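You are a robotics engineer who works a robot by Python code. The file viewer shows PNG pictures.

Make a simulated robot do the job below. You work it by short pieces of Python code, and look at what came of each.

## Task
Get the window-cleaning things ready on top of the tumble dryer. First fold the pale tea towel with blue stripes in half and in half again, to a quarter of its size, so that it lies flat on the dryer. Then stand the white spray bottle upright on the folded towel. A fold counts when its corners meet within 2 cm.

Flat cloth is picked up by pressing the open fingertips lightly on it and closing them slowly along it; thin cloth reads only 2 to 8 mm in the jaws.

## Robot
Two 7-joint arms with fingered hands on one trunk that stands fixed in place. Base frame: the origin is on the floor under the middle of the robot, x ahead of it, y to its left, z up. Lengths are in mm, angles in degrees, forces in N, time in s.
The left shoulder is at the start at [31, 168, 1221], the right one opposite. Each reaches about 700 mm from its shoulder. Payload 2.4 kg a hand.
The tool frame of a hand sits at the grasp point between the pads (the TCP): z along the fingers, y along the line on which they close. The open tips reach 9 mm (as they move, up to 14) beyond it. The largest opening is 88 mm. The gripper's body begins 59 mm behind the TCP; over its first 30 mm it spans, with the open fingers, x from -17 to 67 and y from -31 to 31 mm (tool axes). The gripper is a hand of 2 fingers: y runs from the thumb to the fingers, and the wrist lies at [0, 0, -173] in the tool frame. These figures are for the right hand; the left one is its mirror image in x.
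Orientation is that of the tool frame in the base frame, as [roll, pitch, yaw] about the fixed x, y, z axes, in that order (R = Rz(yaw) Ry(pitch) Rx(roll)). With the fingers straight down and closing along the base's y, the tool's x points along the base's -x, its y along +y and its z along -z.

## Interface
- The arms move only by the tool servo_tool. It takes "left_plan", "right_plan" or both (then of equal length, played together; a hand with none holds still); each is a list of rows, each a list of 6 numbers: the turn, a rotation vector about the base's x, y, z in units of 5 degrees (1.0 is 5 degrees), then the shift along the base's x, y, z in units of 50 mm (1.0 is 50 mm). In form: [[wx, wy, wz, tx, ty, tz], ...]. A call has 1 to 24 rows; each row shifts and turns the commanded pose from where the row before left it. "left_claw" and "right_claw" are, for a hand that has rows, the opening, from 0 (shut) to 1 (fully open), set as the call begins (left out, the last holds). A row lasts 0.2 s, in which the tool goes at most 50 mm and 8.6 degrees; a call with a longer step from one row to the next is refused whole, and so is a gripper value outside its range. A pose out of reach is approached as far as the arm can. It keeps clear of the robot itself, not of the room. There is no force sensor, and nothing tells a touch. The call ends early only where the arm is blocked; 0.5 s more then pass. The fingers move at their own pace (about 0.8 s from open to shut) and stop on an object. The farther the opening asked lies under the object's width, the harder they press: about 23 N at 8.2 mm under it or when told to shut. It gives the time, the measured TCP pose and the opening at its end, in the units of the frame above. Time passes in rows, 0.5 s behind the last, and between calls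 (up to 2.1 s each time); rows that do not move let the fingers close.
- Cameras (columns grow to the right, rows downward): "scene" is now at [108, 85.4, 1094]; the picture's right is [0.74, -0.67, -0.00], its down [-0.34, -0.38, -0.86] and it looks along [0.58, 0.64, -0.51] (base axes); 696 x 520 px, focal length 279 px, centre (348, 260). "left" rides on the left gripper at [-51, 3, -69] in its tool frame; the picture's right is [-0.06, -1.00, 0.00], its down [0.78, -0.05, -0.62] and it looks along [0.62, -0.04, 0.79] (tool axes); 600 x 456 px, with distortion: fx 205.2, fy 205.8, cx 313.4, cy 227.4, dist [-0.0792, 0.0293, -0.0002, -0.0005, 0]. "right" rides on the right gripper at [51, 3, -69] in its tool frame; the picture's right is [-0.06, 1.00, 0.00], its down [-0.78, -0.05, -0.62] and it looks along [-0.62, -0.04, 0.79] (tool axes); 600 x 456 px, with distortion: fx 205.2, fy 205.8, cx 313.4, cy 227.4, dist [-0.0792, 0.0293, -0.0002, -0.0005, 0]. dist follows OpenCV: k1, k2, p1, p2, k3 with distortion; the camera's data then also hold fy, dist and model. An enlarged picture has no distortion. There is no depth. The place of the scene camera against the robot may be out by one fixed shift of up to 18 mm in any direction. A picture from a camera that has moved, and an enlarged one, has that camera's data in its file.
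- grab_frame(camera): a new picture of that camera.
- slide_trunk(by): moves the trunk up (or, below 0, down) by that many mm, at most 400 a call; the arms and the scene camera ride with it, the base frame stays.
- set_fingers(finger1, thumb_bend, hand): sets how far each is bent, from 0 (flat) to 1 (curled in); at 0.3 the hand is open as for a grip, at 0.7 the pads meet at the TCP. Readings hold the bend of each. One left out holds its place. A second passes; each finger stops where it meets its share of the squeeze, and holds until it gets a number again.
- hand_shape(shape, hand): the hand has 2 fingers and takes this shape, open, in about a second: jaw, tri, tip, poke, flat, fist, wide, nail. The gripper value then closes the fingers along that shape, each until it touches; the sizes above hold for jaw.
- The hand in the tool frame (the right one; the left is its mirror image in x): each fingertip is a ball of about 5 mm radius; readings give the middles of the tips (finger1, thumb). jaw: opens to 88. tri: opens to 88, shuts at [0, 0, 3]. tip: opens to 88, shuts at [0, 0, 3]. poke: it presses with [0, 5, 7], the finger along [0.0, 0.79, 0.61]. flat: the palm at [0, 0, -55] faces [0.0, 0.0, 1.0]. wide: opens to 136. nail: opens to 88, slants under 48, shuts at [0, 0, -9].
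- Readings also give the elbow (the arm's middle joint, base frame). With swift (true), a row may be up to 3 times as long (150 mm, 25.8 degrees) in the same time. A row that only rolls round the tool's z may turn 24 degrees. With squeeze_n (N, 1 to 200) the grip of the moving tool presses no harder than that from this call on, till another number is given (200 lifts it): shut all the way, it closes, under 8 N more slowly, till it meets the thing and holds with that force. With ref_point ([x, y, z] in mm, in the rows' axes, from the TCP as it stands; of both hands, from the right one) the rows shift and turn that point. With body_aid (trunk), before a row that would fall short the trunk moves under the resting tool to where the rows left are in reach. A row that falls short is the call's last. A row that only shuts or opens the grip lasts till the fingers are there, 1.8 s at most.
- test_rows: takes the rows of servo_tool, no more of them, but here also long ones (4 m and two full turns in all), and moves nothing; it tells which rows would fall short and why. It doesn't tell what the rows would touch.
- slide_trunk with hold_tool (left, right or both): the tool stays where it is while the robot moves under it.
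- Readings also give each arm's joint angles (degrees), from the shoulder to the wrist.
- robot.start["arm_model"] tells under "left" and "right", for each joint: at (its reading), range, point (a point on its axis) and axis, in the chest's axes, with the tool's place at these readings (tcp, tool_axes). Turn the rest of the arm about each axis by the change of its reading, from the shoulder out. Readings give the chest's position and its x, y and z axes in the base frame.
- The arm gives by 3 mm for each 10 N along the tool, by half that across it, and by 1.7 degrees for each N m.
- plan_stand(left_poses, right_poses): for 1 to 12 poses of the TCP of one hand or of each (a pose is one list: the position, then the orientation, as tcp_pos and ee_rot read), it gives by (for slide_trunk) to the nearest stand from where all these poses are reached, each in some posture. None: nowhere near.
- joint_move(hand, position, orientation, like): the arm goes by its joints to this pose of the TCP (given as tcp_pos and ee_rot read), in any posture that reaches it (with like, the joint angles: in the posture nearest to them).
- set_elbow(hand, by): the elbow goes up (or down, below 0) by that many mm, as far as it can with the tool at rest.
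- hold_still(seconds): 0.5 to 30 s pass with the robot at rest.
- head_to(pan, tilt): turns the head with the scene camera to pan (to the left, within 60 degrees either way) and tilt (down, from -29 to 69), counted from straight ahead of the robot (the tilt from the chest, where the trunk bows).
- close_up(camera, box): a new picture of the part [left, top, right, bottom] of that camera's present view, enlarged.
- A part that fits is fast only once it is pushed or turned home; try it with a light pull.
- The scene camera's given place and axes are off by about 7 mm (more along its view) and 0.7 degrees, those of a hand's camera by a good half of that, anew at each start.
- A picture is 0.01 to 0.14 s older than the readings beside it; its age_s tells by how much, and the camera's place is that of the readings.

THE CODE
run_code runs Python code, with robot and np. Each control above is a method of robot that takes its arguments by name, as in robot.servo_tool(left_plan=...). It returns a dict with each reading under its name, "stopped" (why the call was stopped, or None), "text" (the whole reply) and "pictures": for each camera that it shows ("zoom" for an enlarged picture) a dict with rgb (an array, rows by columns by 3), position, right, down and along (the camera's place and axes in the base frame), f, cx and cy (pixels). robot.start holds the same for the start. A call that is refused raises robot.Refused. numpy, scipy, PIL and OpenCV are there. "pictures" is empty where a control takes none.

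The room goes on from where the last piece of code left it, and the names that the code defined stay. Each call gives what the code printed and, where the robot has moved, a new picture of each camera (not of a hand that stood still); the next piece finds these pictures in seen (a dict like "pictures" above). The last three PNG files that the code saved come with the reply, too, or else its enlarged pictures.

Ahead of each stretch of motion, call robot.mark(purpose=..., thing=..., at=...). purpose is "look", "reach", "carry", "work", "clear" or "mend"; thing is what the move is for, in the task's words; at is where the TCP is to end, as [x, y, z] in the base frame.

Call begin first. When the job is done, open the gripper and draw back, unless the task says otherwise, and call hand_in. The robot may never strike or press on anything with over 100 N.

Request:
begin()

```text
The code runs in /workdir/runs/start0.
clock: 0.0
left_tcp_pos: [284.2, 428.9, 1134.5]
left_ee_rot: [-180.0, 0.0, 180.0]
left_gripper_width: 88.3
left_shape: jaw
left_bend: [0.3, 0.3]
left_fingertips: [[-0.5, 49.4, 3.3], [-0.1, -50.1, 2.8]]
left_joint angles: [2.0, 83.2, 25.9, 101.7, 88.0, -116.0, 99.6]
left_elbow: [57.7, 436.9, 1197.6]
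right_tcp_pos: [355.0, 45.2, 1135.9]
right_ee_rot: [-179.9, 0.0, -180.0]
right_gripper_width: 88.0
right_shape: jaw
right_bend: [0.3, 0.3]
right_fingertips: [[-0.2, 49.2, 4.0], [-0.1, -49.2, 3.5]]
right_joint angles: [86.7, 8.0, -64.2, 94.7, 85.7, -115.3, -5.7]
right_elbow: [303.2, -179.0, 1203.8]
trunk travel left (down, up): [-450.0, 400.0]
chest position: [14.5, 2.0, 1220.7]
chest axes: [[0.9989, -0.0003, -0.0475], [0.0002, 1.0, -0.0019], [0.0475, 0.0019, 0.9989]]
head pan, tilt: [47.6, 30.5]
at 0 s; pictures: scene, right, left
```

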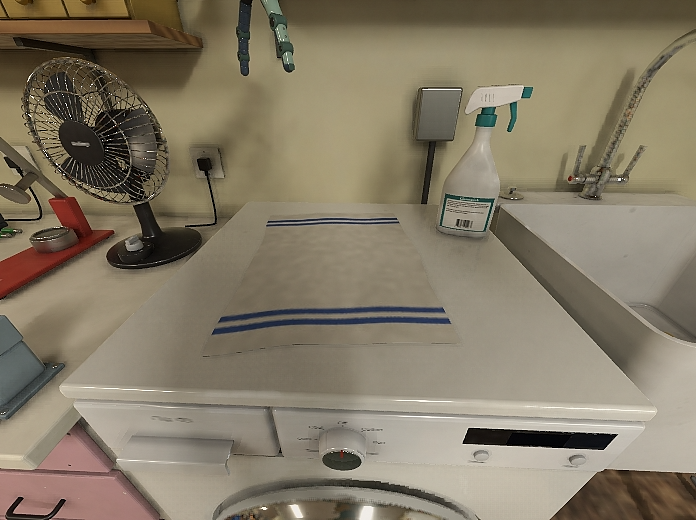

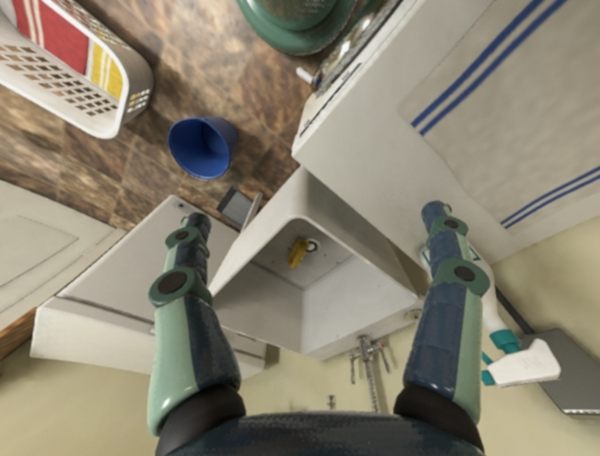

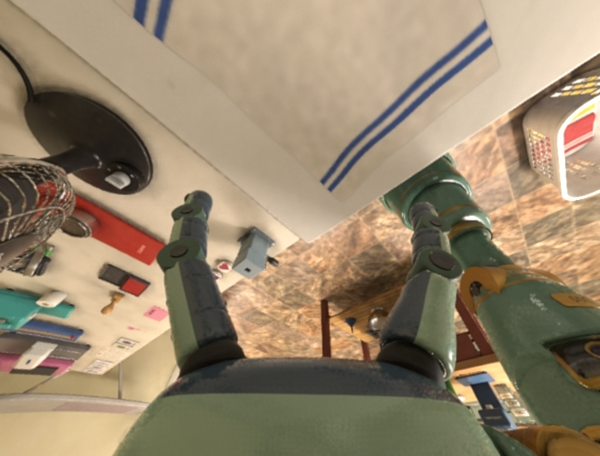

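```python
import json
s=robot.start
print(s.keys())
for c,p in s['pictures'].items():
    print(c,{k:v for k,v in p.items() if k!='rgb'})
print(json.dumps(s['arm_model'],default=str))
print(s['text'])
z=robot.close_up(camera='scene',box=[180,180,500,400])
print({k:v for k,v in z['pictures']['zoom'].items() if k!='rgb'})
```

```text
dict_keys(['stopped', 'text', 'clock', 'left_tcp_pos', 'left_ee_rot', 'left_gripper_width', 'left_shape', 'left_bend', 'left_fingertips', 'left_joint angles', 'left_elbow', 'right_tcp_pos', 'right_ee_rot', 'right_gripper_width', 'right_shape', 'right_bend', 'right_fingertips', 'right_joint angles', 'right_elbow', 'trunk travel left (down, up)', 'chest position', 'chest axes', 'head pan, tilt', 'pictures', 'arm_model'])
scene {'position': array([ 108. ,   85.4, 1094. ]), 'right': array([ 0.7383, -0.6745, -0.0009]), 'down': array([-0.3444, -0.3759, -0.8603]), 'along': array([ 0.5799,  0.6354, -0.5099]), 'f': 278.9, 'cx': 348.0, 'cy': 260.0, 'age_s': 0.116}
right {'position': array([ 305.2,   47.3, 1204.2]), 'right': array([ 0.0603,  0.9982, -0.0028]), 'down': array([ 0.7841, -0.0457,  0.619 ]), 'along': array([ 0.6178, -0.0396, -0.7854]), 'f': 205.2, 'cx': 313.4, 'cy': 227.4, 'fy': 205.8, 'dist': array([-0.0792,  0.0293, -0.0002, -0.0005,  0.    ]), 'model': 'radial', 'age_s': 0.121}
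left {'position': array([ 336.3,  432.8, 1200.9]), 'right': array([ 6.100e-02, -9.982e-01,  2.000e-04]), 'down': array([-0.7839, -0.0478,  0.6191]), 'along': array([-0.618 , -0.0378, -0.7853]), 'f': 205.2, 'cx': 313.4, 'cy': 227.4, 'fy': 205.8, 'dist': array([-0.0792,  0.0293, -0.0002, -0.0005,  0.    ]), 'model': 'radial', 'age_s': 0.115}
{"left": {"at": [1.96, 83.16, 25.89, 101.73, 87.97, -115.97, 99.65], "range": [[-66.0, 170.0], [-23.0, 147.0], [-147.0, 147.0], [2.0, 144.0], [-164.0, 164.0], [-115.0, 115.0], [-172.0, 172.0]], "point": [[16.4, 101.4, 0.5], [16.4, 165.5, 0.6], [16.8, 246.1, -8.9], [41.8, 435.5, -18.3], [115.9, 450.3, 19.6], [262.4, 424.6, 101.2], [265.2, 424.7, 46.3]], "axis": [[0.0001, -1.0, -0.0019], [0.9993, 0.0, 0.0371], [-0.0043, -0.9931, 0.1171], [0.4695, -0.1054, -0.8766], [-0.8636, 0.1518, -0.4808], [-0.167, -0.9859, -0.0114], [-0.0495, -0.0031, 0.9988]], "slides": [false, false, false, false, false, false, false], "tcp": [271.0, 425.1, -71.7], "tool_axes": [[-0.9988, -0.0003, -0.0495], [-0.0004, 1.0, 0.0031], [0.0495, 0.0031, -0.9988]]}, "right": {"at": [86.7, 8.02, -64.18, 94.72, 85.67, -115.29, -5.67], "range": [[-66.0, 170.0], [-23.0, 147.0], [-147.0, 147.0], [2.0, 144.0], [-164.0, 164.0], [-115.0, 115.0], [-172.0, 172.0]], "point": [[16.4, -106.0, 0.1], [16.4, -170.1, 0.0], [96.6, -181.4, -4.5], [287.9, -183.3, -2.9], [320.7, -113.3, 31.1], [332.1, 39.3, 104.5], [334.8, 39.4, 49.6]], "axis": [[0.0001, -1.0, -0.0019], [-0.0546, 0.0019, -0.9985], [0.9887, -0.1394, -0.0544], [-0.0115, -0.4329, 0.9013], [0.0673, 0.899, 0.4327], [0.994, -0.0981, 0.0494], [0.0498, 0.0018, -0.9988]], "slides": [false, false, false, false, false, false, false], "tcp": [340.7, 39.6, -68.3], "tool_axes": [[-0.9988, -0.0006, -0.0498], [-0.0007, 1.0, 0.0017], [0.0498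, 0.0018, -0.9988]]}}
clock: 0.0
left_tcp_pos: [284.2, 428.9, 1134.5]
left_ee_rot: [-180.0, 0.0, 180.0]
left_gripper_width: 88.3
left_shape: jaw
left_bend: [0.3, 0.3]
left_fingertips: [[-0.5, 49.4, 3.3], [-0.1, -50.1, 2.8]]
left_joint angles: [2.0, 83.2, 25.9, 101.7, 88.0, -116.0, 99.6]
left_elbow: [57.7, 436.9, 1197.6]
right_tcp_pos: [355.0, 45.2, 1135.9]
right_ee_rot: [-179.9, 0.0, -180.0]
right_gripper_width: 88.0
right_shape: jaw
right_bend: [0.3, 0.3]
right_fingertips: [[-0.2, 49.2, 4.0], [-0.1, -49.2, 3.5]]
right_joint angles: [86.7, 8.0, -64.2, 94.7, 85.7, -115.3, -5.7]
right_elbow: [303.2, -179.0, 1203.8]
trunk travel left (down, up): [-450.0, 400.0]
chest position: [14.5, 2.0, 1220.7]
chest axes: [[0.9989, -0.0003, -0.0475], [0.0002, 1.0, -0.0019], [0.0475, 0.0019, 0.9989]]
head pan, tilt: [47.6, 30.5]
{'position': array([ 108. ,   85.4, 1094. ]), 'right': array([ 0.7383, -0.6745, -0.0009]), 'down': array([-0.3444, -0.3759, -0.8603]), 'along': array([ 0.5799,  0.6354, -0.5099]), 'f': 606.5, 'cx': 365.4, 'cy': 194.8, 'age_s': 0.116}
at 0 s; pictures: 002_zoom.png
```

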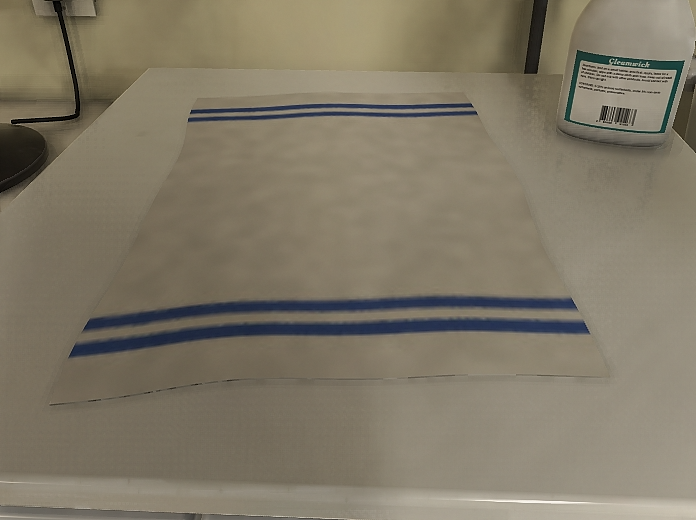

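```python
import cv2
from PIL import Image
def ray(p,u,v):
    if p.get('dist') is not None:
        K=np.array([[p['f'],0,p['cx']],[0,p.get('fy',p['f']),p['cy']],[0,0,1]])
        xy=cv2.undistortPointsIter(np.array([[[u,v]]],float),K,np.array(p['dist']),None,None,(3,100,1e-9))[0,0]
    else:
        xy=[(u-p['cx'])/p['f'],(v-p['cy'])/p['f']]
    d=np.array(p['along'])+xy[0]*np.array(p['right'])+xy[1]*np.array(p['down'])
    return np.array(p['position'],float),d/np.linalg.norm(d)
def onz(p,u,v,z):
    o,d=ray(p,u,v); return o+d*(z-o[2])/d[2]
def tri(*obs):
    A=np.zeros((3,3));b=np.zeros(3);rs=[]
    for p,u,v in obs:
        o,d=ray(p,u,v);M=np.eye(3)-np.outer(d,d);A+=M;b+=M@o;rs.append((o,M))
    x=np.linalg.solve(A,b)
    return x,[round(float(np.linalg.norm(M@(x-o))),1) for o,M in rs]
def proj(p,X):
    X=np.array(X,float)-p['position']
    c=np.array([X@p['right'],X@p['down'],X@p['along']])
    x,y=c[0]/c[2],c[1]/c[2]
    if p.get('dist') is not None:
        k1,k2,p1,p2,k3=p['dist'];r2=x*x+y*y;f=1+k1*r2+k2*r2*r2+k3*r2**3
        x,y=x*f+2*p1*x*y+p2*(r2+2*x*x),y*f+p1*(r2+2*y*y)+2*p2*x*y
    return np.array([p['cx']+p['f']*x,p['cy']+p.get('fy',p['f'])*y])
np.set_printoptions(precision=1,suppress=True)
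P0=s['pictures']
Z={}
def zoom(cam,box,name=None):
    p=robot.close_up(camera=cam,box=box)['pictures']['zoom']
    if name: Z[name]=p
    return p
zs=z['pictures']['zoom']
zr=zoom('right',[370,0,600,270]); zl=zoom('left',[280,0,530,250]); zb=zoom('scene',[400,70,560,250])
for p in (zr,zl,zb): print(p['rgb'].shape,p['f'],p['cx'],p['cy'])
```

```text
(453, 600, 3) 327.6 75.5 381.9
(453, 600, 3) 353.5 132.7 412.0
(520, 696, 3) 805.6 -33.3 548.9
at 0 s; pictures: 003_zoom.png, 004_zoom.png, 005_zoom.png
```

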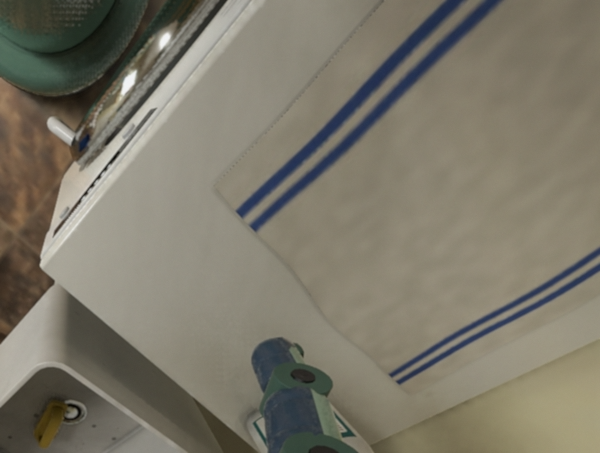

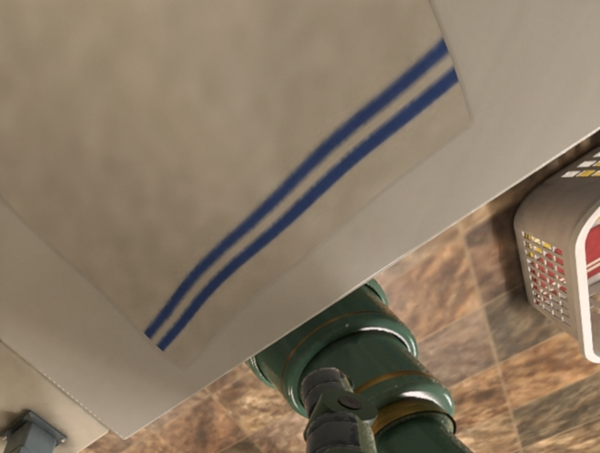

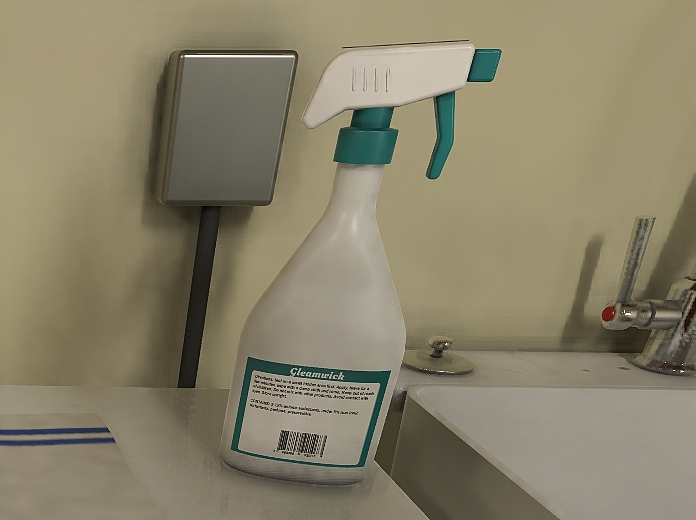

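```python
print('NR',tri((zs,610,376),(zr,214,183),(zl,472,121)))
print('NR r+l',tri((zr,214,183),(zl,472,121)))
print('o R',tri((zs,588,327),(zr,240,214),(zl,455,75)), tri((zr,240,214),(zl,455,75)))
print('i R',tri((zs,574,303),(zr,254,228),(zl,445,45)), tri((zr,254,228),(zl,445,45)))
print('o L',tri((zs,70,351),(zl,161,348)))
print('i L',tri((zs,86,325),(zl,148,335)))
print('far iR',tri((zs,477,113),(zr,391,375)))
print('far oR',tri((zs,473,105),(zr,398,382)))
print('dryer FR corner',tri((P0['scene'],655,408),(zr,42,264)))
print('dryer FL corner',tri((P0['scene'],61,387),(zl,126,438)))
for zz in (845,850,855,860):
    print(zz,[onz(zs,u,v,zz) for u,v in [(50,405),(610,376),(466,93),(196,98)]])
```

```text
NR (array([358.5, 170.2, 846.1]), [3.6, 3.7, 1.4])
NR r+l (array([358. , 172.7, 848.6]), [1.6, 1.6])
o R (array([384.6, 199.4, 846.3]), [5.0, 4.7, 0.8]) (array([383.8, 202.8, 850.4]), [0.3, 0.3])
i R (array([398.5, 216.5, 846.2]), [4.9, 4.9, 0.2]) (array([397.6, 219.6, 851. ]), [0.1, 0.1])
o L (array([151. , 387.8, 841.5]), [3.3, 3.3])
i L (array([165.9, 403.8, 841.1]), [3.5, 3.5])
far iR (array([599.6, 453.2, 843.6]), [6.3, 6.3])
far oR (array([612. , 468.5, 844.5]), [6.1, 6.1])
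dryer FR corner (array([424.2,   3.7, 841. ]), [1.5, 1.5])
dryer FL corner (array([  8.1, 420.7, 836.6]), [3.9, 3.9])
845 [array([131.6, 349.3, 845. ]), array([359.4, 166.9, 845. ]), array([625.7, 484.9, 845. ]), array([394.7, 676.4, 845. ])]
850 [array([131.1, 344. , 850. ]), array([354.4, 165.2, 850. ]), array([615.3, 476.9, 850. ]), array([388.9, 664.6, 850. ])]
855 [array([130.7, 338.7, 855. ]), array([349.3, 163.6, 855. ]), array([604.9, 468.8, 855. ]), array([383.1, 652.7, 855. ])]
860 [array([130.2, 333.4, 860. ]), array([344.3, 162. , 860. ]), array([594.5, 460.8, 860. ]), array([377.4, 640.8, 860. ])]
at 0 s; pictures: none, as the robot has not moved
```

```python
from scipy.spatial.transform import Rotation as Rot
def Rm(rpy): return Rot.from_euler('xyz',rpy,degrees=True).as_matrix()
def rpy(R): return Rot.from_matrix(R).as_euler('xyz',degrees=True)
def tool(yaw,tilt=0,tdir=None):
    # fingers down; yaw=0: closing along base y, tool x along -x. tilt: fingers lean toward azimuth tdir
    R=Rot.from_euler('z',yaw,degrees=True).as_matrix()@np.diag([-1.,1,-1])
    if tilt:
        t=np.radians(yaw if tdir is None else tdir)
        ax=np.array([np.sin(t),-np.cos(t),0])
        R=Rot.from_rotvec(ax*np.radians(tilt)).as_matrix()@R
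    return R
print(tool(0,30))
def pose(p,R): return [float(x) for x in list(p)+list(rpy(R))]
for name,p in dict(FR=(600,480,855),FL=(395,650,855),FM=(500,565,855)).items():
    az=np.degrees(np.arctan2(p[1]-168,p[0]-31))
    for t in (0,15,30,45):
        r=robot.plan_stand(left_poses=[pose(p,tool(az,t))])
        print(name,t,r['text'])
for name,p in dict(NR=(358,190,855),NL=(160,360,855),MR=(480,330,855),ML=(270,510,855)).items():
    az=np.degrees(np.arctan2(p[1]+168,p[0]-31))
    for t in (0,15,30,45):
        r=robot.plan_stand(right_poses=[pose(p,tool(az,t))])
        print('R',name,t,r['text'])
```

```text
[[-0.9  0.   0.5]
 [ 0.   1.   0. ]
 [-0.5  0.  -0.9]]
FR 0 by: None
FR 15 by: None
FR 30 by: None
FR 45 by: -300.0
FL 0 by: None
FL 15 by: None
FL 30 by: None
FL 45 by: -300.0
FM 0 by: None
FM 15 by: None
FM 30 by: None
FM 45 by: -300.0
R NR 0 by: -200.0
R NR 15 by: -200.0
R NR 30 by: -100.0
R NR 45 by: -100.0
R NL 0 by: None
R NL 15 by: None
R NL 30 by: None
R NL 45 by: None
R MR 0 by: None
R MR 15 by: None
R MR 30 by: None
R MR 45 by: None
R ML 0 by: None
R ML 15 by: None
R ML 30 by: None
R ML 45 by: None
at 0 s; pictures: scene
```

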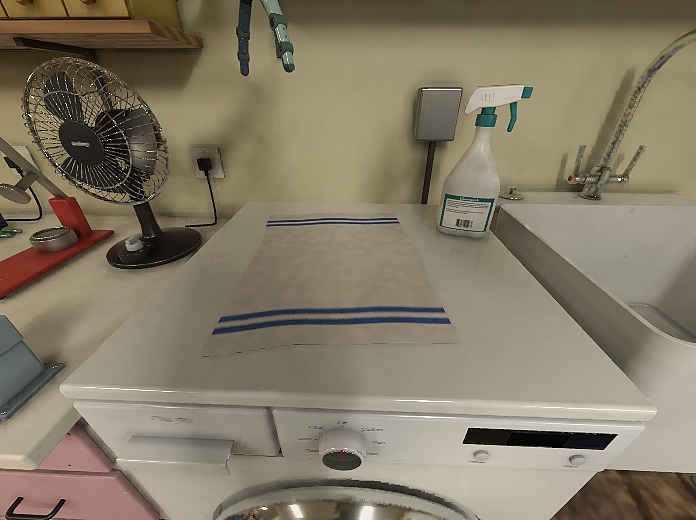

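```python
from scipy.optimize import least_squares
AM=s['arm_model']
CH0=np.array(s['chest position']); CA0=np.array(s['chest axes']).T
def fk(hand,q,ch=CH0,ca=CA0,pts=False):
    m=AM[hand]; R=np.eye(3); t=np.zeros(3); P=[]
    for i in range(7):
        a=np.array(m['axis'][i]); a=a/np.linalg.norm(a); p=np.array(m['point'][i])
        P.append(ch+ca@(R@p+t))
        Ri=Rot.from_rotvec(a*np.radians(q[i]-m['at'][i])).as_matrix()
        t=t+R@(p-Ri@p); R=R@Ri
    pos=ch+ca@(R@np.array(m['tcp'])+t); Ro=ca@R@np.array(m['tool_axes']).T
    return (pos,Ro,np.array(P)) if pts else (pos,Ro)
for h in('left','right'):
    a,b,c=fk(h,s[h+'_joint angles'],pts=True); print(a,rpy(b)); print(c)
def ik(hand,p,R,q0=None,dz=0,ch=None,ca=None,w=1e-3):
    m=AM[hand]; rg=np.array(m['range']); q0=np.clip(m['at'] if q0 is None else q0,rg[:,0]+1.01,rg[:,1]-1.01)
    ch=CH0+[0,0,dz] if ch is None else ch; ca=CA0 if ca is None else ca
    def f(q):
        a,b=fk(hand,q,ch,ca)
        return np.r_[a-p,200*Rot.from_matrix(b@R.T).as_rotvec(),w*(q-q0)]
    r=least_squares(f,q0,bounds=(rg[:,0]+1,rg[:,1]-1),max_nfev=60)
    return r.x,float(np.linalg.norm(r.fun[:6]))
for name,p in dict(FR=(600,480,855),FL=(395,650,855),FM=(500,565,855)).items():
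    az=np.degrees(np.arctan2(p[1]-168,p[0]-31))
    for dz in (-100,-200,-300):
        print(name,dz,[round(ik('left',np.array(p),tool(az,t),dz=dz)[1]) for t in (0,15,30,45,60)])
for name,p in dict(NR=(358,190,855),NL=(160,360,855),MR=(480,330,855),ML=(270,510,855)).items():
    az=np.degrees(np.arctan2(p[1]+168,p[0]-31))
    for dz in (-100,-200,-300):
        print('R',name,dz,[round(ik('right',np.array(p),tool(az,t),dz=dz)[1]) for t in (0,15,30,45,60)])
```

```text
[ 281.8  427.  1135.8] [179.9   0.1 180. ]
[[  30.9  103.4 1220.2]
 [  30.9  167.5 1220.2]
 [  30.9  248.1 1210.6]
 [  55.5  437.5 1199.8]
 [ 131.3  452.3 1234.2]
 [ 281.4  426.8 1308.9]
 [ 281.6  426.8 1253.9]]
[ 351.5   41.4 1136.1] [-180.     0.1 -179.9]
[[  30.9 -104.  1220.2]
 [  30.8 -168.1 1220.2]
 [ 110.7 -179.4 1212. ]
 [ 301.9 -181.3 1204.5]
 [ 336.3 -111.2 1236.7]
 [ 351.2   41.5 1309.1]
 [ 351.3   41.5 1254.2]]
FR -100 [103, 72, 44, 21, 7]
FR -200 [96, 63, 32, 5, 0]
FR -300 [104, 71, 39, 6, 0]
FL -100 [68, 36, 6, 0, 0]
FL -200 [62, 32, 0, 0, 0]
FL -300 [69, 35, 1, 0, 0]
FM -100 [76, 44, 15, 0, 0]
FM -200 [70, 36, 4, 0, 0]
FM -300 [77, 43, 10, 0, 0]
R NR -100 [1, 0, 0, 0, 0]
R NR -200 [0, 0, 0, 0, 0]
R NR -300 [2, 0, 0, 0, 0]
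R NL -100 [120, 90, 60, 32, 7]
R NL -200 [126, 99, 73, 49, 25]
R NL -300 [121, 93, 69, 50, 37]
R MR -100 [139, 110, 84, 62, 48]
R MR -200 [134, 103, 75, 50, 32]
R MR -300 [138, 106, 76, 50, 28]
R ML -100 [236, 209, 185, 165, 150]
R ML -200 [235, 208, 184, 163, 147]
R ML -300 [235, 208, 184, 164, 148]
at 0 s; pictures: none, as the robot has not moved
```

```python
S2=np.sqrt(.5)
def ab(p): return np.array([(p[0]-p[1])*S2,(p[0]+p[1])*S2]+list(p[2:]))
def xy(a,b,z=None): 
    v=[(a+b)*S2,(b-a)*S2]; return np.array(v+([z] if z is not None else []))
EA=np.array([S2,-S2,0]);EB=np.array([S2,S2,0]);EZ=np.array([0,0,1.])
def adj(p,x):
    q=dict(p);R=Rot.from_rotvec(np.radians(x[3:6])).as_matrix()
    q['position']=p['position']+x[:3]
    for k in('right','down','along'): q[k]=R@p[k]
    return q
obs=[[('s',zs,610,376),('r',zr,214,183),('l',zl,472,121)],
[('s',zs,588,327),('r',zr,240,214),('l',zl,455,75)],
[('s',zs,574,303),('r',zr,254,228),('l',zl,445,45)],
[('s',zs,70,351),('l',zl,161,348)],[('s',zs,86,325),('l',zl,148,335)],
[('s',zs,477,113),('r',zr,391,375)],[('s',zs,473,105),('r',zr,398,382)],
[('s',P0['left'],0,0)][:0]+[('s',zs,188,120),('l',P0['left'],159,39)],
[('s',zs,190,111),('l',P0['left'],139,20)]]
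def res(x):
    cx={'s':x[:6],'l':x[6:12],'r':x[12:18]};z=x[18];r=[]
    for i,o in enumerate(obs):
        X=np.r_[x[19+2*i:21+2*i],z]
        for c,p,u,v in o: r+=list((proj(adj(p,cx[c]),X)-[u,v])/1.5)
    r+=list(x[:3]/10)+list(x[3:6]/.5)+list(x[6:9]/2.5)+list(x[9:12]/.3)+list(x[12:15]/2.5)+list(x[15:18]/.3)
    return np.array(r)
x0=np.r_[np.zeros(18),850,np.concatenate([onz(*o[0][1:],845)[:2] for o in obs])]
r=least_squares(res,x0);x=r.x
print(x[:6],x[6:12],x[12:18],x[18],np.sqrt(np.linalg.inv(r.jac.T@r.jac)[18,18]));print(r.fun)
SADJ=x[:6].copy()
def projN(p,X):
    X=X-p['position'];c=np.stack([X@p['right'],X@p['down'],X@p['along']],-1)
    bad=c[...,2]<1
    x,y=c[...,0]/c[...,2],c[...,1]/c[...,2]
    if p.get('dist') is not None:
        k1,k2,p1,p2,k3=p['dist'];r2=x*x+y*y;f=1+k1*r2+k2*r2*r2
        x,y=x*f+2*p1*x*y+p2*(r2+2*x*x),y*f+p1*(r2+2*y*y)+2*p2*x*y
    u=p['cx']+p['f']*x;v=p['cy']+p.get('fy',p['f'])*y;u[bad]=-9
    return u.astype('f4'),v.astype('f4')
def top(p,z=851,box=(-330,330,270,930),sc=1.2,grid=50,gain=1.3):
    a=np.arange(box[0],box[1],1/sc);b=np.arange(box[3],box[2],-1/sc)
    A,B=np.meshgrid(a,b);X=np.stack([(A+B)*S2,(B-A)*S2,np.full_like(A,z)],-1)
    u,v=projN(p,X);im=cv2.remap(p['rgb'],u,v,cv2.INTER_CUBIC)
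    im=np.clip(im*gain,0,255).astype('u1').copy()
    if grid:
        for g in range(int(np.ceil(box[0]/grid))*grid,int(box[1]),grid):
            for h in range(int(np.ceil(box[2]/grid))*grid,int(box[3]),grid):
                cv2.drawMarker(im,(int(round((g-box[0])*sc)),int(round((box[3]-h)*sc))),(255,0,0),cv2.MARKER_CROSS,5,1)
            cv2.putText(im,str(g),(int((g-box[0])*sc)-12,im.shape[0]-4),0,.35,(255,255,0),1)
        for h in range(int(np.ceil(box[2]/grid))*grid,int(box[3]),grid):
            cv2.putText(im,str(h),(1,int((box[3]-h)*sc)+4),0,.35,(255,255,0),1)
    return im
def save(im,n): Image.fromarray(im).save(n)
save(top(adj(P0['scene'],SADJ)),'t1.png');save(top(P0['left']),'t2.png');save(top(P0['right']),'t3.png')
zsa=adj(zs,SADJ)
print([ab(onz(zsa,u,v,x[18])) for u,v in [(50,405),(610,376),(466,93),(196,98)]])
```

```text
[-5.7  5.5  6.4 -0.1 -0.1 -0.3] [-0.6 -0.1  1.4  0.   0.   0.1] [ 1.  -0.3 -1.9 -0.2  0.1 -0. ] 848.036469525565 4.614274677994573
[ 0.6  0.3  0.6  1.4 -0.6  0.8 -0.7  0.2 -0.2 -0.7  0.6 -0.5 -0.  -0.2
 -0.2 -0.5 -0.  -0.2 -0.1 -0.1  0.1 -0.  -0.2 -0.3  0.4 -0.1 -0.  -0.5
 -0.2 -0.3 -0.1 -0.2 -0.2 -0.1 -0.1  0.3  0.  -0.2  0.7  0.5 -0.6  0.6
 -0.6  0.5  0.6 -0.2 -0.2 -0.5 -0.3 -0.   0.6  0.2  0.1  0.3  0.4 -0.1
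 -0.7 -0.8  0.2 -0.1]
[array([-162.3,  343.2,  848. ]), array([131.8, 375.1, 848. ]), array([ 96.5, 794.8, 848. ]), array([-206.4,  765.9,  848. ])]
at 0 s; pictures: t1.png, t2.png, t3.png
```

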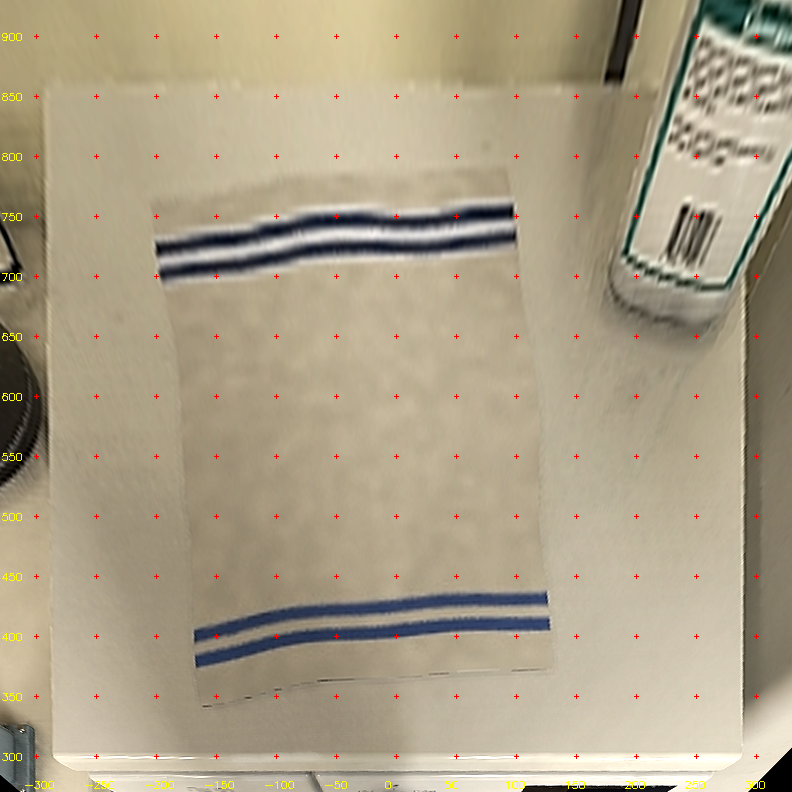

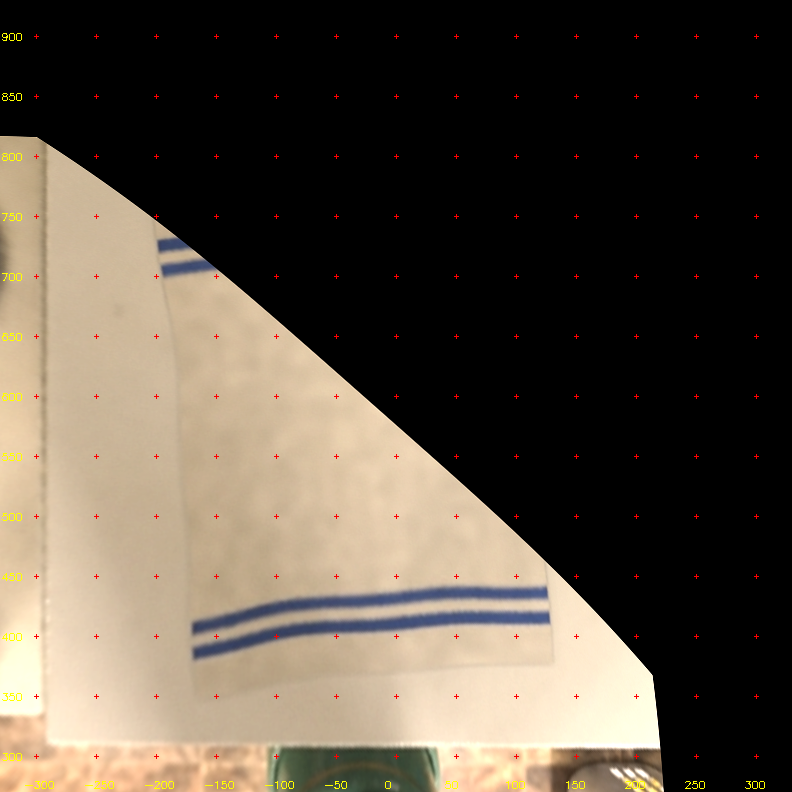

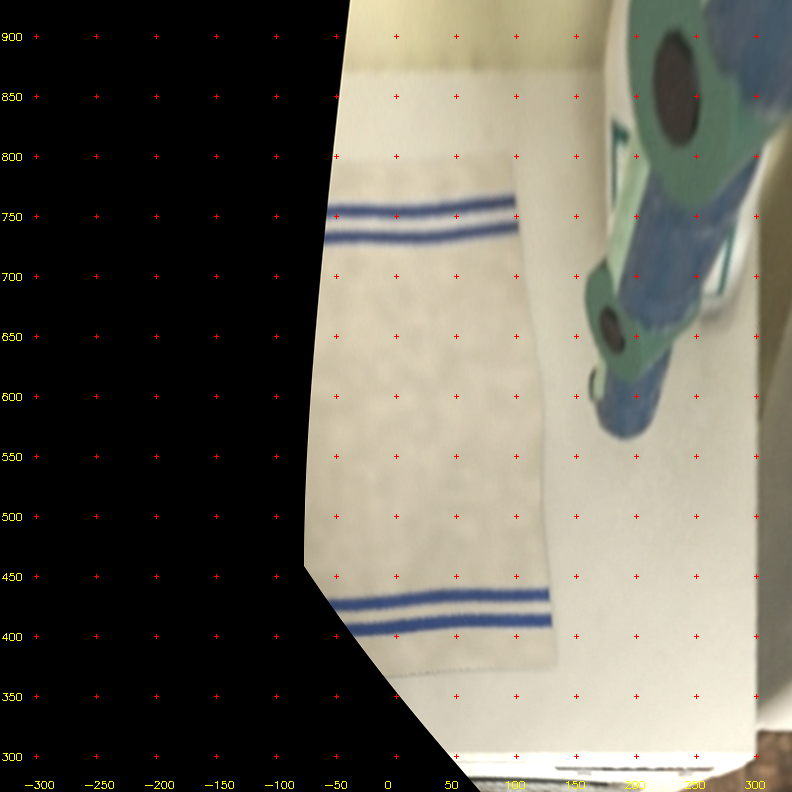

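```python
def chain(hand,poses,dz,q0=None):
    q=np.array(s[hand+'_joint angles'] if q0 is None else q0,float);out=[]
    for p,R in poses:
        q,e=ik(hand,np.array(p,float),R,q0=q,dz=dz,w=2e-2)
        P=fk(hand,q,CH0+[0,0,dz],CA0,True)[2]
        out.append((q.copy(),e,ab(P[3]),np.linalg.norm(P[5]-P[1])))
    return out
def show(hand,poses,dz,q0=None):
    for (p,R),(q,e,el,d) in zip(poses,chain(hand,poses,dz,q0)):
        print(hand[0],ab(p).round(),'err',round(e,1),'d',round(d),'elb',el.round(),'q',q.round())
def tiltb(R,t): return Rot.from_rotvec(EA*np.radians(t)).as_matrix()@R
print(tiltb(tool(0),30)[:,2])
for dz in(-100,-150):
    print(dz)
    R0=tool(5)
    show('right',[(xy(105,398,950),R0),(xy(105,398,860),R0),(xy(105,398,860),tool(5,20)),(xy(130,350,1100),tiltb(R0,20)),(xy(160,330,1260),tiltb(R0,35)),(xy(160,545,1060),tiltb(R0,50)),(xy(160,355,860),R0)],dz)
    for yw in (95,-85):
        R0=tool(yw)
        show('left',[(xy(-142,373,1050),tool(yw/2)),(xy(-142,373,950),R0),(xy(-142,373,860),R0),(xy(-120,350,1100),tiltb(R0,20)),(xy(-90,330,1260),tiltb(R0,35)),(xy(-90,545,1060),tiltb(R0,50)),(xy(-90,355,860),R0)],dz)
for t in (0,10,20):
    print(t,robot.plan_stand(right_poses=[pose(xy(105,398,858),tool(5,t))],left_poses=[pose(xy(-142,373,858),tool(95))])['text'])
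```

```text
[ 0.4  0.4 -0.9]
-100
r [105. 398. 950.] err 8.6 d 486 elb [ 221.  163. 1122.] q [ 93. -22. -90.  56.  90. -89. -17.]
r [105. 398. 860.] err 11.6 d 490 elb [ 215.  157. 1058.] q [ 77. -22. -90.  53.  75. -84. -19.]
r [105. 398. 860.] err 0.0 d 466 elb [ 219.  156. 1060.] q [ 79. -21. -98.  66.  60. -81.  -3.]
r [ 130.  350. 1100.] err 0.0 d 413 elb [ 292.  124. 1167.] q [100.  -5. -68.  88.  82. -98.  -3.]
r [ 160.  330. 1260.] err 0.0 d 433 elb [ 295.   89. 1245.] q [ 117.   -0.  -54.   81.   86. -101.  -10.]
r [ 160.  545. 1060.] err 6.8 d 505 elb [ 220.  161. 1151.] q [100. -22. -90.  42.  76. -46. -23.]
r [160. 355. 860.] err 0.0 d 461 elb [ 272.  140. 1096.] q [  89.  -10. -105.   69.   92.  -75.  -16.]
l [-142.  373. 1050.] err 17.4 d 252 elb [-338.  262. 1090.] q [ -65.   65.  100.  135.  105. -114.  160.]
l [-142.  373.  950.] err 64.7 d 246 elb [-319.  185.  970.] q [ -40.   38.   69.  136.   74. -114.  171.]
l [-142.  373.  860.] err 26.9 d 254 elb [-274.  164.  915.] q [ -30.   27.   49.  134.   49. -114.  171.]
l [-120.  350. 1100.] err 101.0 d 218 elb [-362.  158. 1062.] q [ -65.   42.  118.  143.  104. -103.  171.]
l [ -90.  330. 1260.] err 148.5 d 269 elb [-340.  262. 1109.] q [ -65.   69.  145.  130.  102. -114.  171.]
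l [ -90.  545. 1060.] err 0.0 d 277 elb [-204.  333.  962.] q [  16.   49.   32.  128.   24. -113.  171.]
l [-90. 355. 860.] err 46.4 d 226 elb [-236.  144.  887.] q [ -25.   18.   40.  141.   38. -114.  171.]
l [-142.  373. 1050.] err 0.0 d 258 elb [-337.  214. 1224.] q [ 58. 129. -46. 133. 116. -87.  59.]
l [-142.  373.  950.] err 0.0 d 237 elb [-335.  237. 1208.] q [ 56. 125. -68. 138.  97. -69.  21.]
l [-142.  373.  860.] err 0.0 d 253 elb [-322.  279. 1181.] q [ 50. 114. -83. 134.  78. -55.  30.]
l [-120.  350. 1100.] err 7.4 d 218 elb [-342.  187. 1227.] q [ 63. 133. -29. 143. 115. -88.  27.]
l [ -90.  330. 1260.] err 0.0 d 296 elb [-302.  144. 1298.] q [ 48. 146.   8. 123. 129. -94.  23.]
l [ -90.  545. 1060.] err 0.0 d 277 elb [-301.  287. 1223.] q [ 36. 117. -37. 128.  56. -62.  45.]
l [-90. 355. 860.] err 0.0 d 232 elb [-288.  322. 1184.] q [ 23. 108. -56. 140.  74. -55.  48.]
-150
r [105. 398. 950.] err 9.7 d 487 elb [ 219.  160. 1109.] q [102. -22. -90.  55.  99. -90. -18.]
r [105. 398. 860.] err 9.1 d 487 elb [ 220.  162. 1043.] q [ 86. -22. -90.  55.  83. -87. -18.]
r [105. 398. 860.] err 0.0 d 458 elb [ 226.  160. 1051.] q [ 89. -21. -97.  70.  68. -83.  -2.]
r [ 130.  350. 1100.] err 0.0 d 433 elb [ 281.  118. 1160.] q [110.  -6. -67.  80.  90. -98.  -6.]
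r [ 160.  330. 1260.] err 0.0 d 467 elb [ 268.   77. 1235.] q [ 127.   -2.  -56.   66.   92. -101.  -18.]
r [ 160.  545. 1060.] err 11.2 d 507 elb [ 216.  157. 1131.] q [107. -22. -90.  41.  84. -48. -26.]
r [160. 355. 860.] err 0.0 d 454 elb [ 275.  139. 1088.] q [  98.  -10. -106.   72.  101.  -76.  -16.]
l [-142.  373. 1050.] err 0.0 d 282 elb [-329.  208. 1194.] q [ 54. 132. -34. 127. 124. -93. 146.]
l [-142.  373.  950.] err 19.2 d 261 elb [-257.  219. 1275.] q [ 23. 146. -52. 132. 132. -49. 171.]
l [-142.  373.  860.] err 3.7 d 243 elb [-169.  307. 1273.] q [-11. 146. -51. 137. 135. -12. 171.]
l [-120.  350. 1100.] err 63.3 d 285 elb [-324.  142. 1218.] q [ 56. 146. -30. 126. 131. -82. 171.]
l [ -90.  330. 1260.] err 73.1 d 372 elb [-297.  152. 1254.] q [  45.  146.    5.  102.  132. -100.  171.]
l [ -90.  545. 1060.] err 59.4 d 339 elb [-234.  237. 1284.] q [ 16. 146. -38. 111. 124. -23. 171.]
l [-90. 355. 860.] err 23.5 d 236 elb [-156.  316. 1269.] q [-15. 146. -42. 139. 143. -12. 171.]
l [-142.  373. 1050.] err 0.0 d 282 elb [-337.  228. 1160.] q [  62.  124.  -35.  127.  121. -101.   62.]
l [-142.  373.  950.] err 0.0 d 243 elb [-344.  225. 1144.] q [ 66. 125. -61. 137. 105. -84.  20.]
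l [-142.  373.  860.] err 0.0 d 240 elb [-337.  251. 1134.] q [ 60. 120. -80. 138.  87. -66.  25.]
l [-120.  350. 1100.] err 0.0 d 245 elb [-330.  165. 1207.] q [ 57. 139. -18. 136. 124. -89.  22.]
l [ -90.  330. 1260.] err 0.0 d 344 elb [-286.  156. 1264.] q [  42.  146.   15.  110.  130. -102.   20.]
l [ -90.  545. 1060.] err 0.0 d 290 elb [-301.  277. 1187.] q [ 36. 120. -28. 125.  67. -65.  37.]
l [-90. 355. 860.] err 0.0 d 218 elb [-294.  299. 1169.] q [ 27. 116. -51. 143.  87. -57.  42.]
0 by: -200.0
10 by: -200.0
20 by: -200.0
at 0 s; pictures: scene
```

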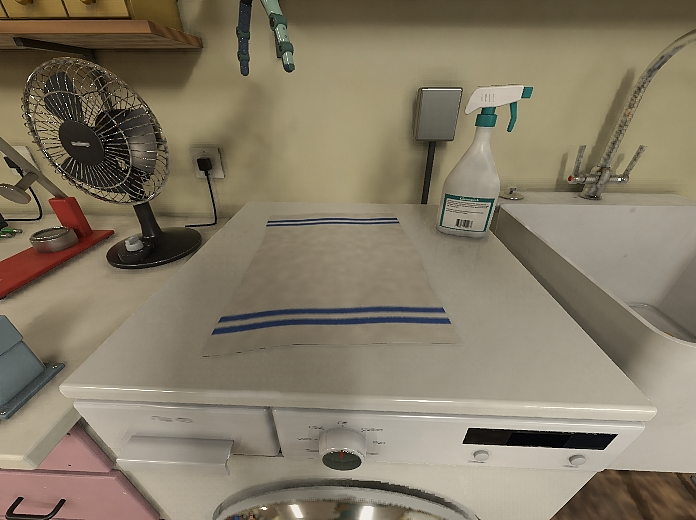

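```python
def cur(st,h): return np.array(st[h+'_tcp_pos'],float),Rm(st[h+'_ee_rot'])
def row(p0,R0,p1,R1):
    return [float(v) for v in np.r_[np.degrees(Rot.from_matrix(R1@R0.T).as_rotvec())/5,(np.array(p1)-p0)/50]]
def rows_of(start,poses):
    out=[];p,R=start
    for p1,R1 in poses:
        out.append(row(p,R,p1,R1));p,R=np.array(p1,float),R1
    return out
for dz in (-100,-150,-200):
  for t in (0,15):
    o=np.array([0,0,-dz])
    r=robot.test_rows(right_plan=rows_of(cur(s,'right'),[(xy(105,398,930)+o,tool(5,t)),(xy(105,398,860)+o,tool(5,t))]))
    print(dz,t,r['text'])
# map of the right arm
for t,td in((0,0),(25,0),(25,45),(25,90),(45,70)):
    print('tilt',t,td)
    for b in (550,500,450,400,350):
        print(b,[round(ik('right',xy(a,b,860),tool(5,t,td),q0=[80,-15,-95,66,70,-80,-3],dz=-130)[1]) for a in range(-100,300,50)])
```

```text
-100 0 right hand would fall short: row 1, 2 (row 1: joint 2 at its end (1 is at the shoulder); short by 3.0 mm and 0.0 degrees; the last pose is in reach with the trunk moved by -150.0 mm; with body_aid the robot looks for a place from which the rows are in reach)
right fingertips at the last pose, as now bent (base frame): [[350.0, 253.0, 956.0], [359.0, 156.0, 957.0]]
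-100 15 every row is in reach
right fingertips at the last pose, as now bent (base frame): [[351.0, 253.0, 956.0], [360.0, 156.0, 957.0]]
-150 0 right hand would fall short: row 1, 2 (row 1: joint 2 at its end (1 is at the shoulder); short by 4.0 mm and 0.0 degrees; no clear posture reaches the last pose from here; it does with the tool turned by [15.0, 1.0, 0.0] degrees about the base axes; with body_aid the robot looks for a place from which the rows are in reach)
right fingertips at the last pose, as now bent (base frame): [[350.0, 253.0, 1006.0], [359.0, 156.0, 1007.0]]
-150 15 every row is in reach
right fingertips at the last pose, as now bent (base frame): [[351.0, 253.0, 1006.0], [360.0, 156.0, 1007.0]]
-200 0 right hand would fall short: row 1, 2 (row 1: joint 2 at its end (1 is at the shoulder); short by 7.0 mm and 0.0 degrees; no clear posture reaches the last pose from here; it does with the tool turned by [15.0, 1.0, 0.0] degrees about the base axes; with body_aid the robot looks for a place from which the rows are in reach)
right fingertips at the last pose, as now bent (base frame): [[350.0, 253.0, 1056.0], [359.0, 156.0, 1057.0]]
-200 15 every row is in reach
right fingertips at the last pose, as now bent (base frame): [[351.0, 253.0, 1056.0], [360.0, 156.0, 1057.0]]
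tilt 0 0
550 [196, 173, 152, 134, 120, 111, 107, 107]
500 [166, 140, 118, 98, 83, 73, 68, 69]
450 [137, 110, 86, 64, 47, 36, 30, 31]
400 [112, 83, 56, 32, 13, 0, 0, 0]
350 [90, 58, 29, 2, 0, 0, 0, 0]
tilt 25 0
550 [194, 166, 141, 119, 100, 86, 76, 71]
500 [166, 137, 110, 86, 65, 48, 37, 31]
450 [142, 111, 83, 56, 33, 13, 0, 0]
400 [120, 89, 58, 29, 2, 0, 0, 0]
350 [102, 69, 37, 5, 0, 0, 0, 0]
tilt 25 45
550 [160, 133, 109, 88, 72, 61, 56, 57]
500 [130, 101, 75, 52, 34, 21, 15, 16]
450 [103, 73, 44, 19, 0, 0, 0, 0]
400 [80, 48, 17, 0, 0, 0, 0, 0]
350 [60, 28, 0, 0, 0, 0, 0, 0]
tilt 25 90
550 [150, 125, 105, 88, 77, 71, 72, 78]
500 [116, 90, 67, 50, 37, 31, 32, 39]
450 [86, 57, 33, 13, 0, 0, 0, 2]
400 [58, 28, 1, 0, 0, 0, 0, 0]
350 [35, 3, 0, 0, 0, 0, 0, 0]
tilt 45 70
550 [121, 93, 70, 51, 37, 31, 32, 40]
500 [86, 57, 31, 10, 0, 0, 0, 0]
450 [56, 24, 0, 0, 0, 0, 0, 0]
400 [29, 0, 0, 0, 0, 0, 0, 0]
350 [8, 0, 0, 0, 0, 0, 0, 0]
at 0 s; pictures: scene
```

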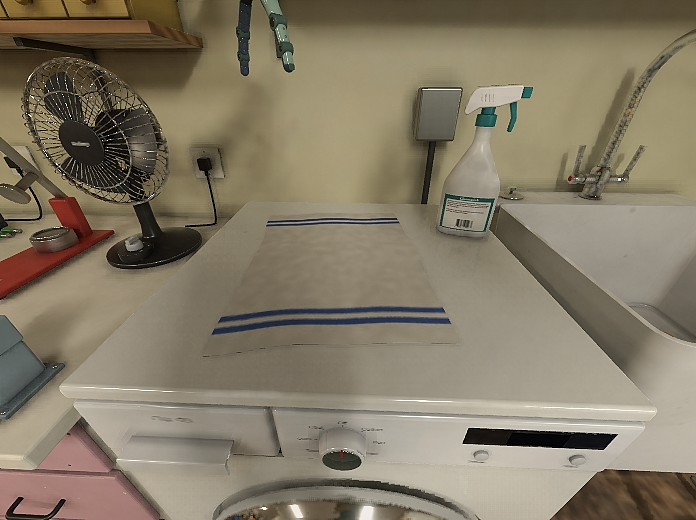

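```python
for dz in (0,-50,-100):
  for t in (10,15,25):
    o=np.array([0,0,-dz]);R0=tool(5,t)
    ps=[(xy(105,398,930)+o,R0),(xy(105,398,860)+o,R0),(xy(120,400,960)+o,R0),(xy(180,380,1150)+o,tiltb(tool(5),20)),(xy(225,345,1270)+o,tiltb(tool(5),25)),(xy(225,545,1060)+o,tiltb(tool(5),50)),(xy(225,355,865)+o,tool(5))]
    r=robot.test_rows(right_plan=rows_of(cur(s,'right'),ps))
    print(dz,t,r['text'].split('\n')[0])
  ps=[(xy(-142,373,930)+o,tool(-85)),(xy(-142,373,860)+o,tool(-85)),(xy(-127,385,960)+o,tool(-85)),(xy(-67,380,1150)+o,tool(-85)),(xy(-22,345,1270)+o,tool(-85)),(xy(-22,545,1060)+o,tiltb(tool(-85),30)),(xy(-22,355,865)+o,tool(-85))]
  r=robot.test_rows(left_plan=rows_of(cur(s,'left'),ps))
  print('L',dz,r['text'].split('\n')[0])
  show('left',[(p-o,R) for p,R in ps],dz)
```

```text
0 10 right hand would fall short: row 2, 3 (row 2: joint 2 at its end (1 is at the shoulder); short by 45.0 mm and 0.0 degrees; another posture of the arm reaches the last pose; with body_aid the robot looks for a place from which the rows are in reach)
0 15 right hand would fall short: row 2 (row 2: joint 2 at its end (1 is at the shoulder); short by 20.0 mm and 0.0 degrees; another posture of the arm reaches the last pose; with body_aid the robot looks for a place from which the rows are in reach)
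0 25 every row is in reach
L 0 left hand would fall short: row 5, 6 (row 5: joint 1, 6 at its end (1 is at the shoulder); short by 104.0 mm and 0.0 degrees; another posture of the arm reaches the last pose; with body_aid the robot looks for a place from which the rows are in reach)
l [-142.  373.  930.] err 0.0 d 264 elb [-334.  211. 1108.] q [-51.  50.  42. 131.  61. -92.  15.]
l [-142.  373.  860.] err 0.0 d 302 elb [-324.  208. 1087.] q [-46.  48.  26. 122.  51. -82.  13.]
l [-127.  385.  960.] err 0.0 d 261 elb [-324.  232. 1104.] q [-45.  53.  44. 132.  65. -99.  18.]
l [ -67.  380. 1150.] err 0.0 d 263 elb [-288.  333. 1214.] q [ -48.   84.   80.  132.  107. -114.   45.]
l [ -22.  345. 1270.] err 0.0 d 312 elb [-244.  343. 1325.] q [ -10.  109.   56.  119.  131. -114.   55.]
l [ -22.  545. 1060.] err 0.0 d 327 elb [-252.  362. 1243.] q [-35.  97.  32. 115.  63. -75.  40.]
l [-22. 355. 865.] err 0.1 d 291 elb [-129.  407. 1259.] q [-65. 128.   8. 125.  55. -32.  87.]
-50 10 every row is in reach
-50 15 every row is in reach
-50 25 every row is in reach
L -50 left hand would fall short: row 4, 5, 6 (row 4: joint 1, 6 at its end (1 is at the shoulder); short by 39.0 mm and 0.0 degrees; another posture of the arm reaches the last pose; with body_aid the robot looks for a place from which the rows are in reach)
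l [-142.  373.  930.] err 0.0 d 246 elb [-326.  213. 1043.] q [ -44.   47.   51.  136.   67. -106.   15.]
l [-142.  373.  860.] err 0.0 d 274 elb [-322.  198. 1030.] q [-45.  44.  37. 129.  55. -94.  11.]
l [-127.  385.  960.] err 0.0 d 249 elb [-317.  244. 1050.] q [ -39.   53.   52.  135.   73. -111.   20.]
l [ -67.  380. 1150.] err 0.1 d 286 elb [-290.  324. 1223.] q [  41.  100.   -6.  126.  117. -111.   42.]
l [ -22.  345. 1270.] err 0.0 d 349 elb [-246.  267. 1359.] q [  15.  132.   23.  108.  143. -105.   35.]
l [ -22.  545. 1060.] err 0.0 d 329 elb [-241.  349. 1267.] q [ -8. 112.   4. 114.  77. -67.  40.]
l [-22. 355. 865.] err 0.0 d 263 elb [-267.  335. 1088.] q [ -4.  75. -20. 132.  61. -82.  51.]
-100 10 every row is in reach
-100 15 every row is in reach
-100 25 every row is in reach
L -100 left hand would fall short: row 4, 5, 6 (row 4: joint 1, 6 at its end (1 is at the shoulder); short by 102.0 mm and 0.0 degrees; another posture of the arm reaches the last pose; with body_aid the robot looks for a place from which the rows are in reach)
l [-142.  373.  930.] err 0.0 d 238 elb [-326.  232. 1007.] q [ -43.   52.   61.  138.   78. -114.   19.]
l [-142.  373.  860.] err 0.0 d 253 elb [-328.  209.  995.] q [ -46.   47.   47.  134.   64. -101.   14.]
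l [-127.  385.  960.] err 0.0 d 247 elb [-323.  263. 1034.] q [ -44.   60.   64.  136.   85. -114.   25.]
l [ -67.  380. 1150.] err 0.0 d 315 elb [-282.  319. 1207.] q [  23.  106.   17.  118.  124. -114.   40.]
l [ -22.  345. 1270.] err 0.0 d 389 elb [-228.  268. 1321.] q [  10.  134.   32.   96.  144. -114.   34.]
l [ -22.  545. 1060.] err 0.0 d 339 elb [-245.  344. 1222.] q [ -4. 112.  10. 111.  83. -75.  34.]
l [-22. 355. 865.] err 0.0 d 242 elb [-244.  366. 1154.] q [-31. 102.   6. 137.  76. -64.  60.]
at 0 s; pictures: scene
```

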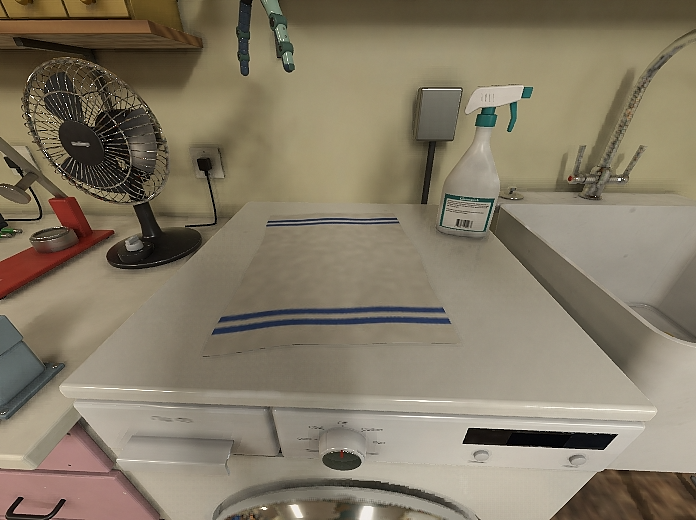

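```python
robot.mark(purpose='reach',thing='near corners of the tea towel',at=[163,364,920])
st=robot.slide_trunk(by=-60)
print(st['text'])
DZ=-60
RL=tool(-85);RR=tool(5,12)
for tl,td in((30,0),(35,20),(40,45),(50,20)):
  T=lambda f:tool(-85,tl*f,td)
  ps=[(xy(-135,378,930),RL),(xy(-135,378,860),RL),(xy(-120,390,960),T(.3)),(xy(-67,385,1150),T(.8)),(xy(-22,350,1270),T(1)),(xy(-22,545,1060),T(1)),(xy(-22,355,865),tool(-90))]
  r=robot.test_rows(left_plan=rows_of(cur(st,'left'),ps))
  print('L',tl,td,r['text'].split('\n')[0])
```

```text
clock: 1.4
left_tcp_pos: [285.5, 430.2, 1074.4]
left_ee_rot: [-179.9, 0.0, 180.0]
left_gripper_width: 88.3
left_shape: jaw
left_bend: [0.3, 0.3]
left_fingertips: [[-0.5, 49.4, 3.3], [-0.1, -50.1, 2.8]]
left_joint angles: [-6.7, 83.2, 36.0, 102.8, 88.7, -116.0, 99.7]
left_elbow: [58.3, 435.7, 1141.1]
right_tcp_pos: [354.6, 43.4, 1076.7]
right_ee_rot: [-179.8, 0.0, -179.9]
right_gripper_width: 88.0
right_shape: jaw
right_bend: [0.3, 0.3]
right_fingertips: [[-0.2, 49.2, 4.0], [-0.5, -49.6, 2.7]]
right_joint angles: [88.1, 8.2, -64.1, 96.2, 86.4, -115.5, -4.2]
right_elbow: [309.7, -182.7, 1142.7]
trunk travel left (down, up): [-390.0, 460.0]
chest position: [19.8, 2.6, 1161.8]
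chest axes: [[0.9975, -0.0001, -0.0705], [0.0, 1.0, -0.0019], [0.0705, 0.0019, 0.9975]]
head pan, tilt: [47.6, 30.5]
L 30 0 every row is in reach
L 35 20 left hand would fall short: row 4, 5, 6 (row 4: joint 4 at its end (1 is at the shoulder); short by 173.0 mm and 15.0 degrees; another posture of the arm reaches the last pose; with body_aid the robot looks for a place from which the rows are in reach)
L 40 45 left hand would fall short: row 3, 4, 5, 6 (row 3: joint 4 at its end (1 is at the shoulder); short by 4.0 mm and 1.0 degrees; another posture of the arm reaches the last pose; with body_aid the robot looks for a place from which the rows are in reach)
L 50 20 left hand would fall short: row 3, 4, 5, 6 (row 3: joint 4 at its end (1 is at the shoulder); short by 7.0 mm and 1.0 degrees; another posture of the arm reaches the last pose; with body_aid the robot looks for a place from which the rows are in reach)
at 1 s; pictures: scene, right, left
```

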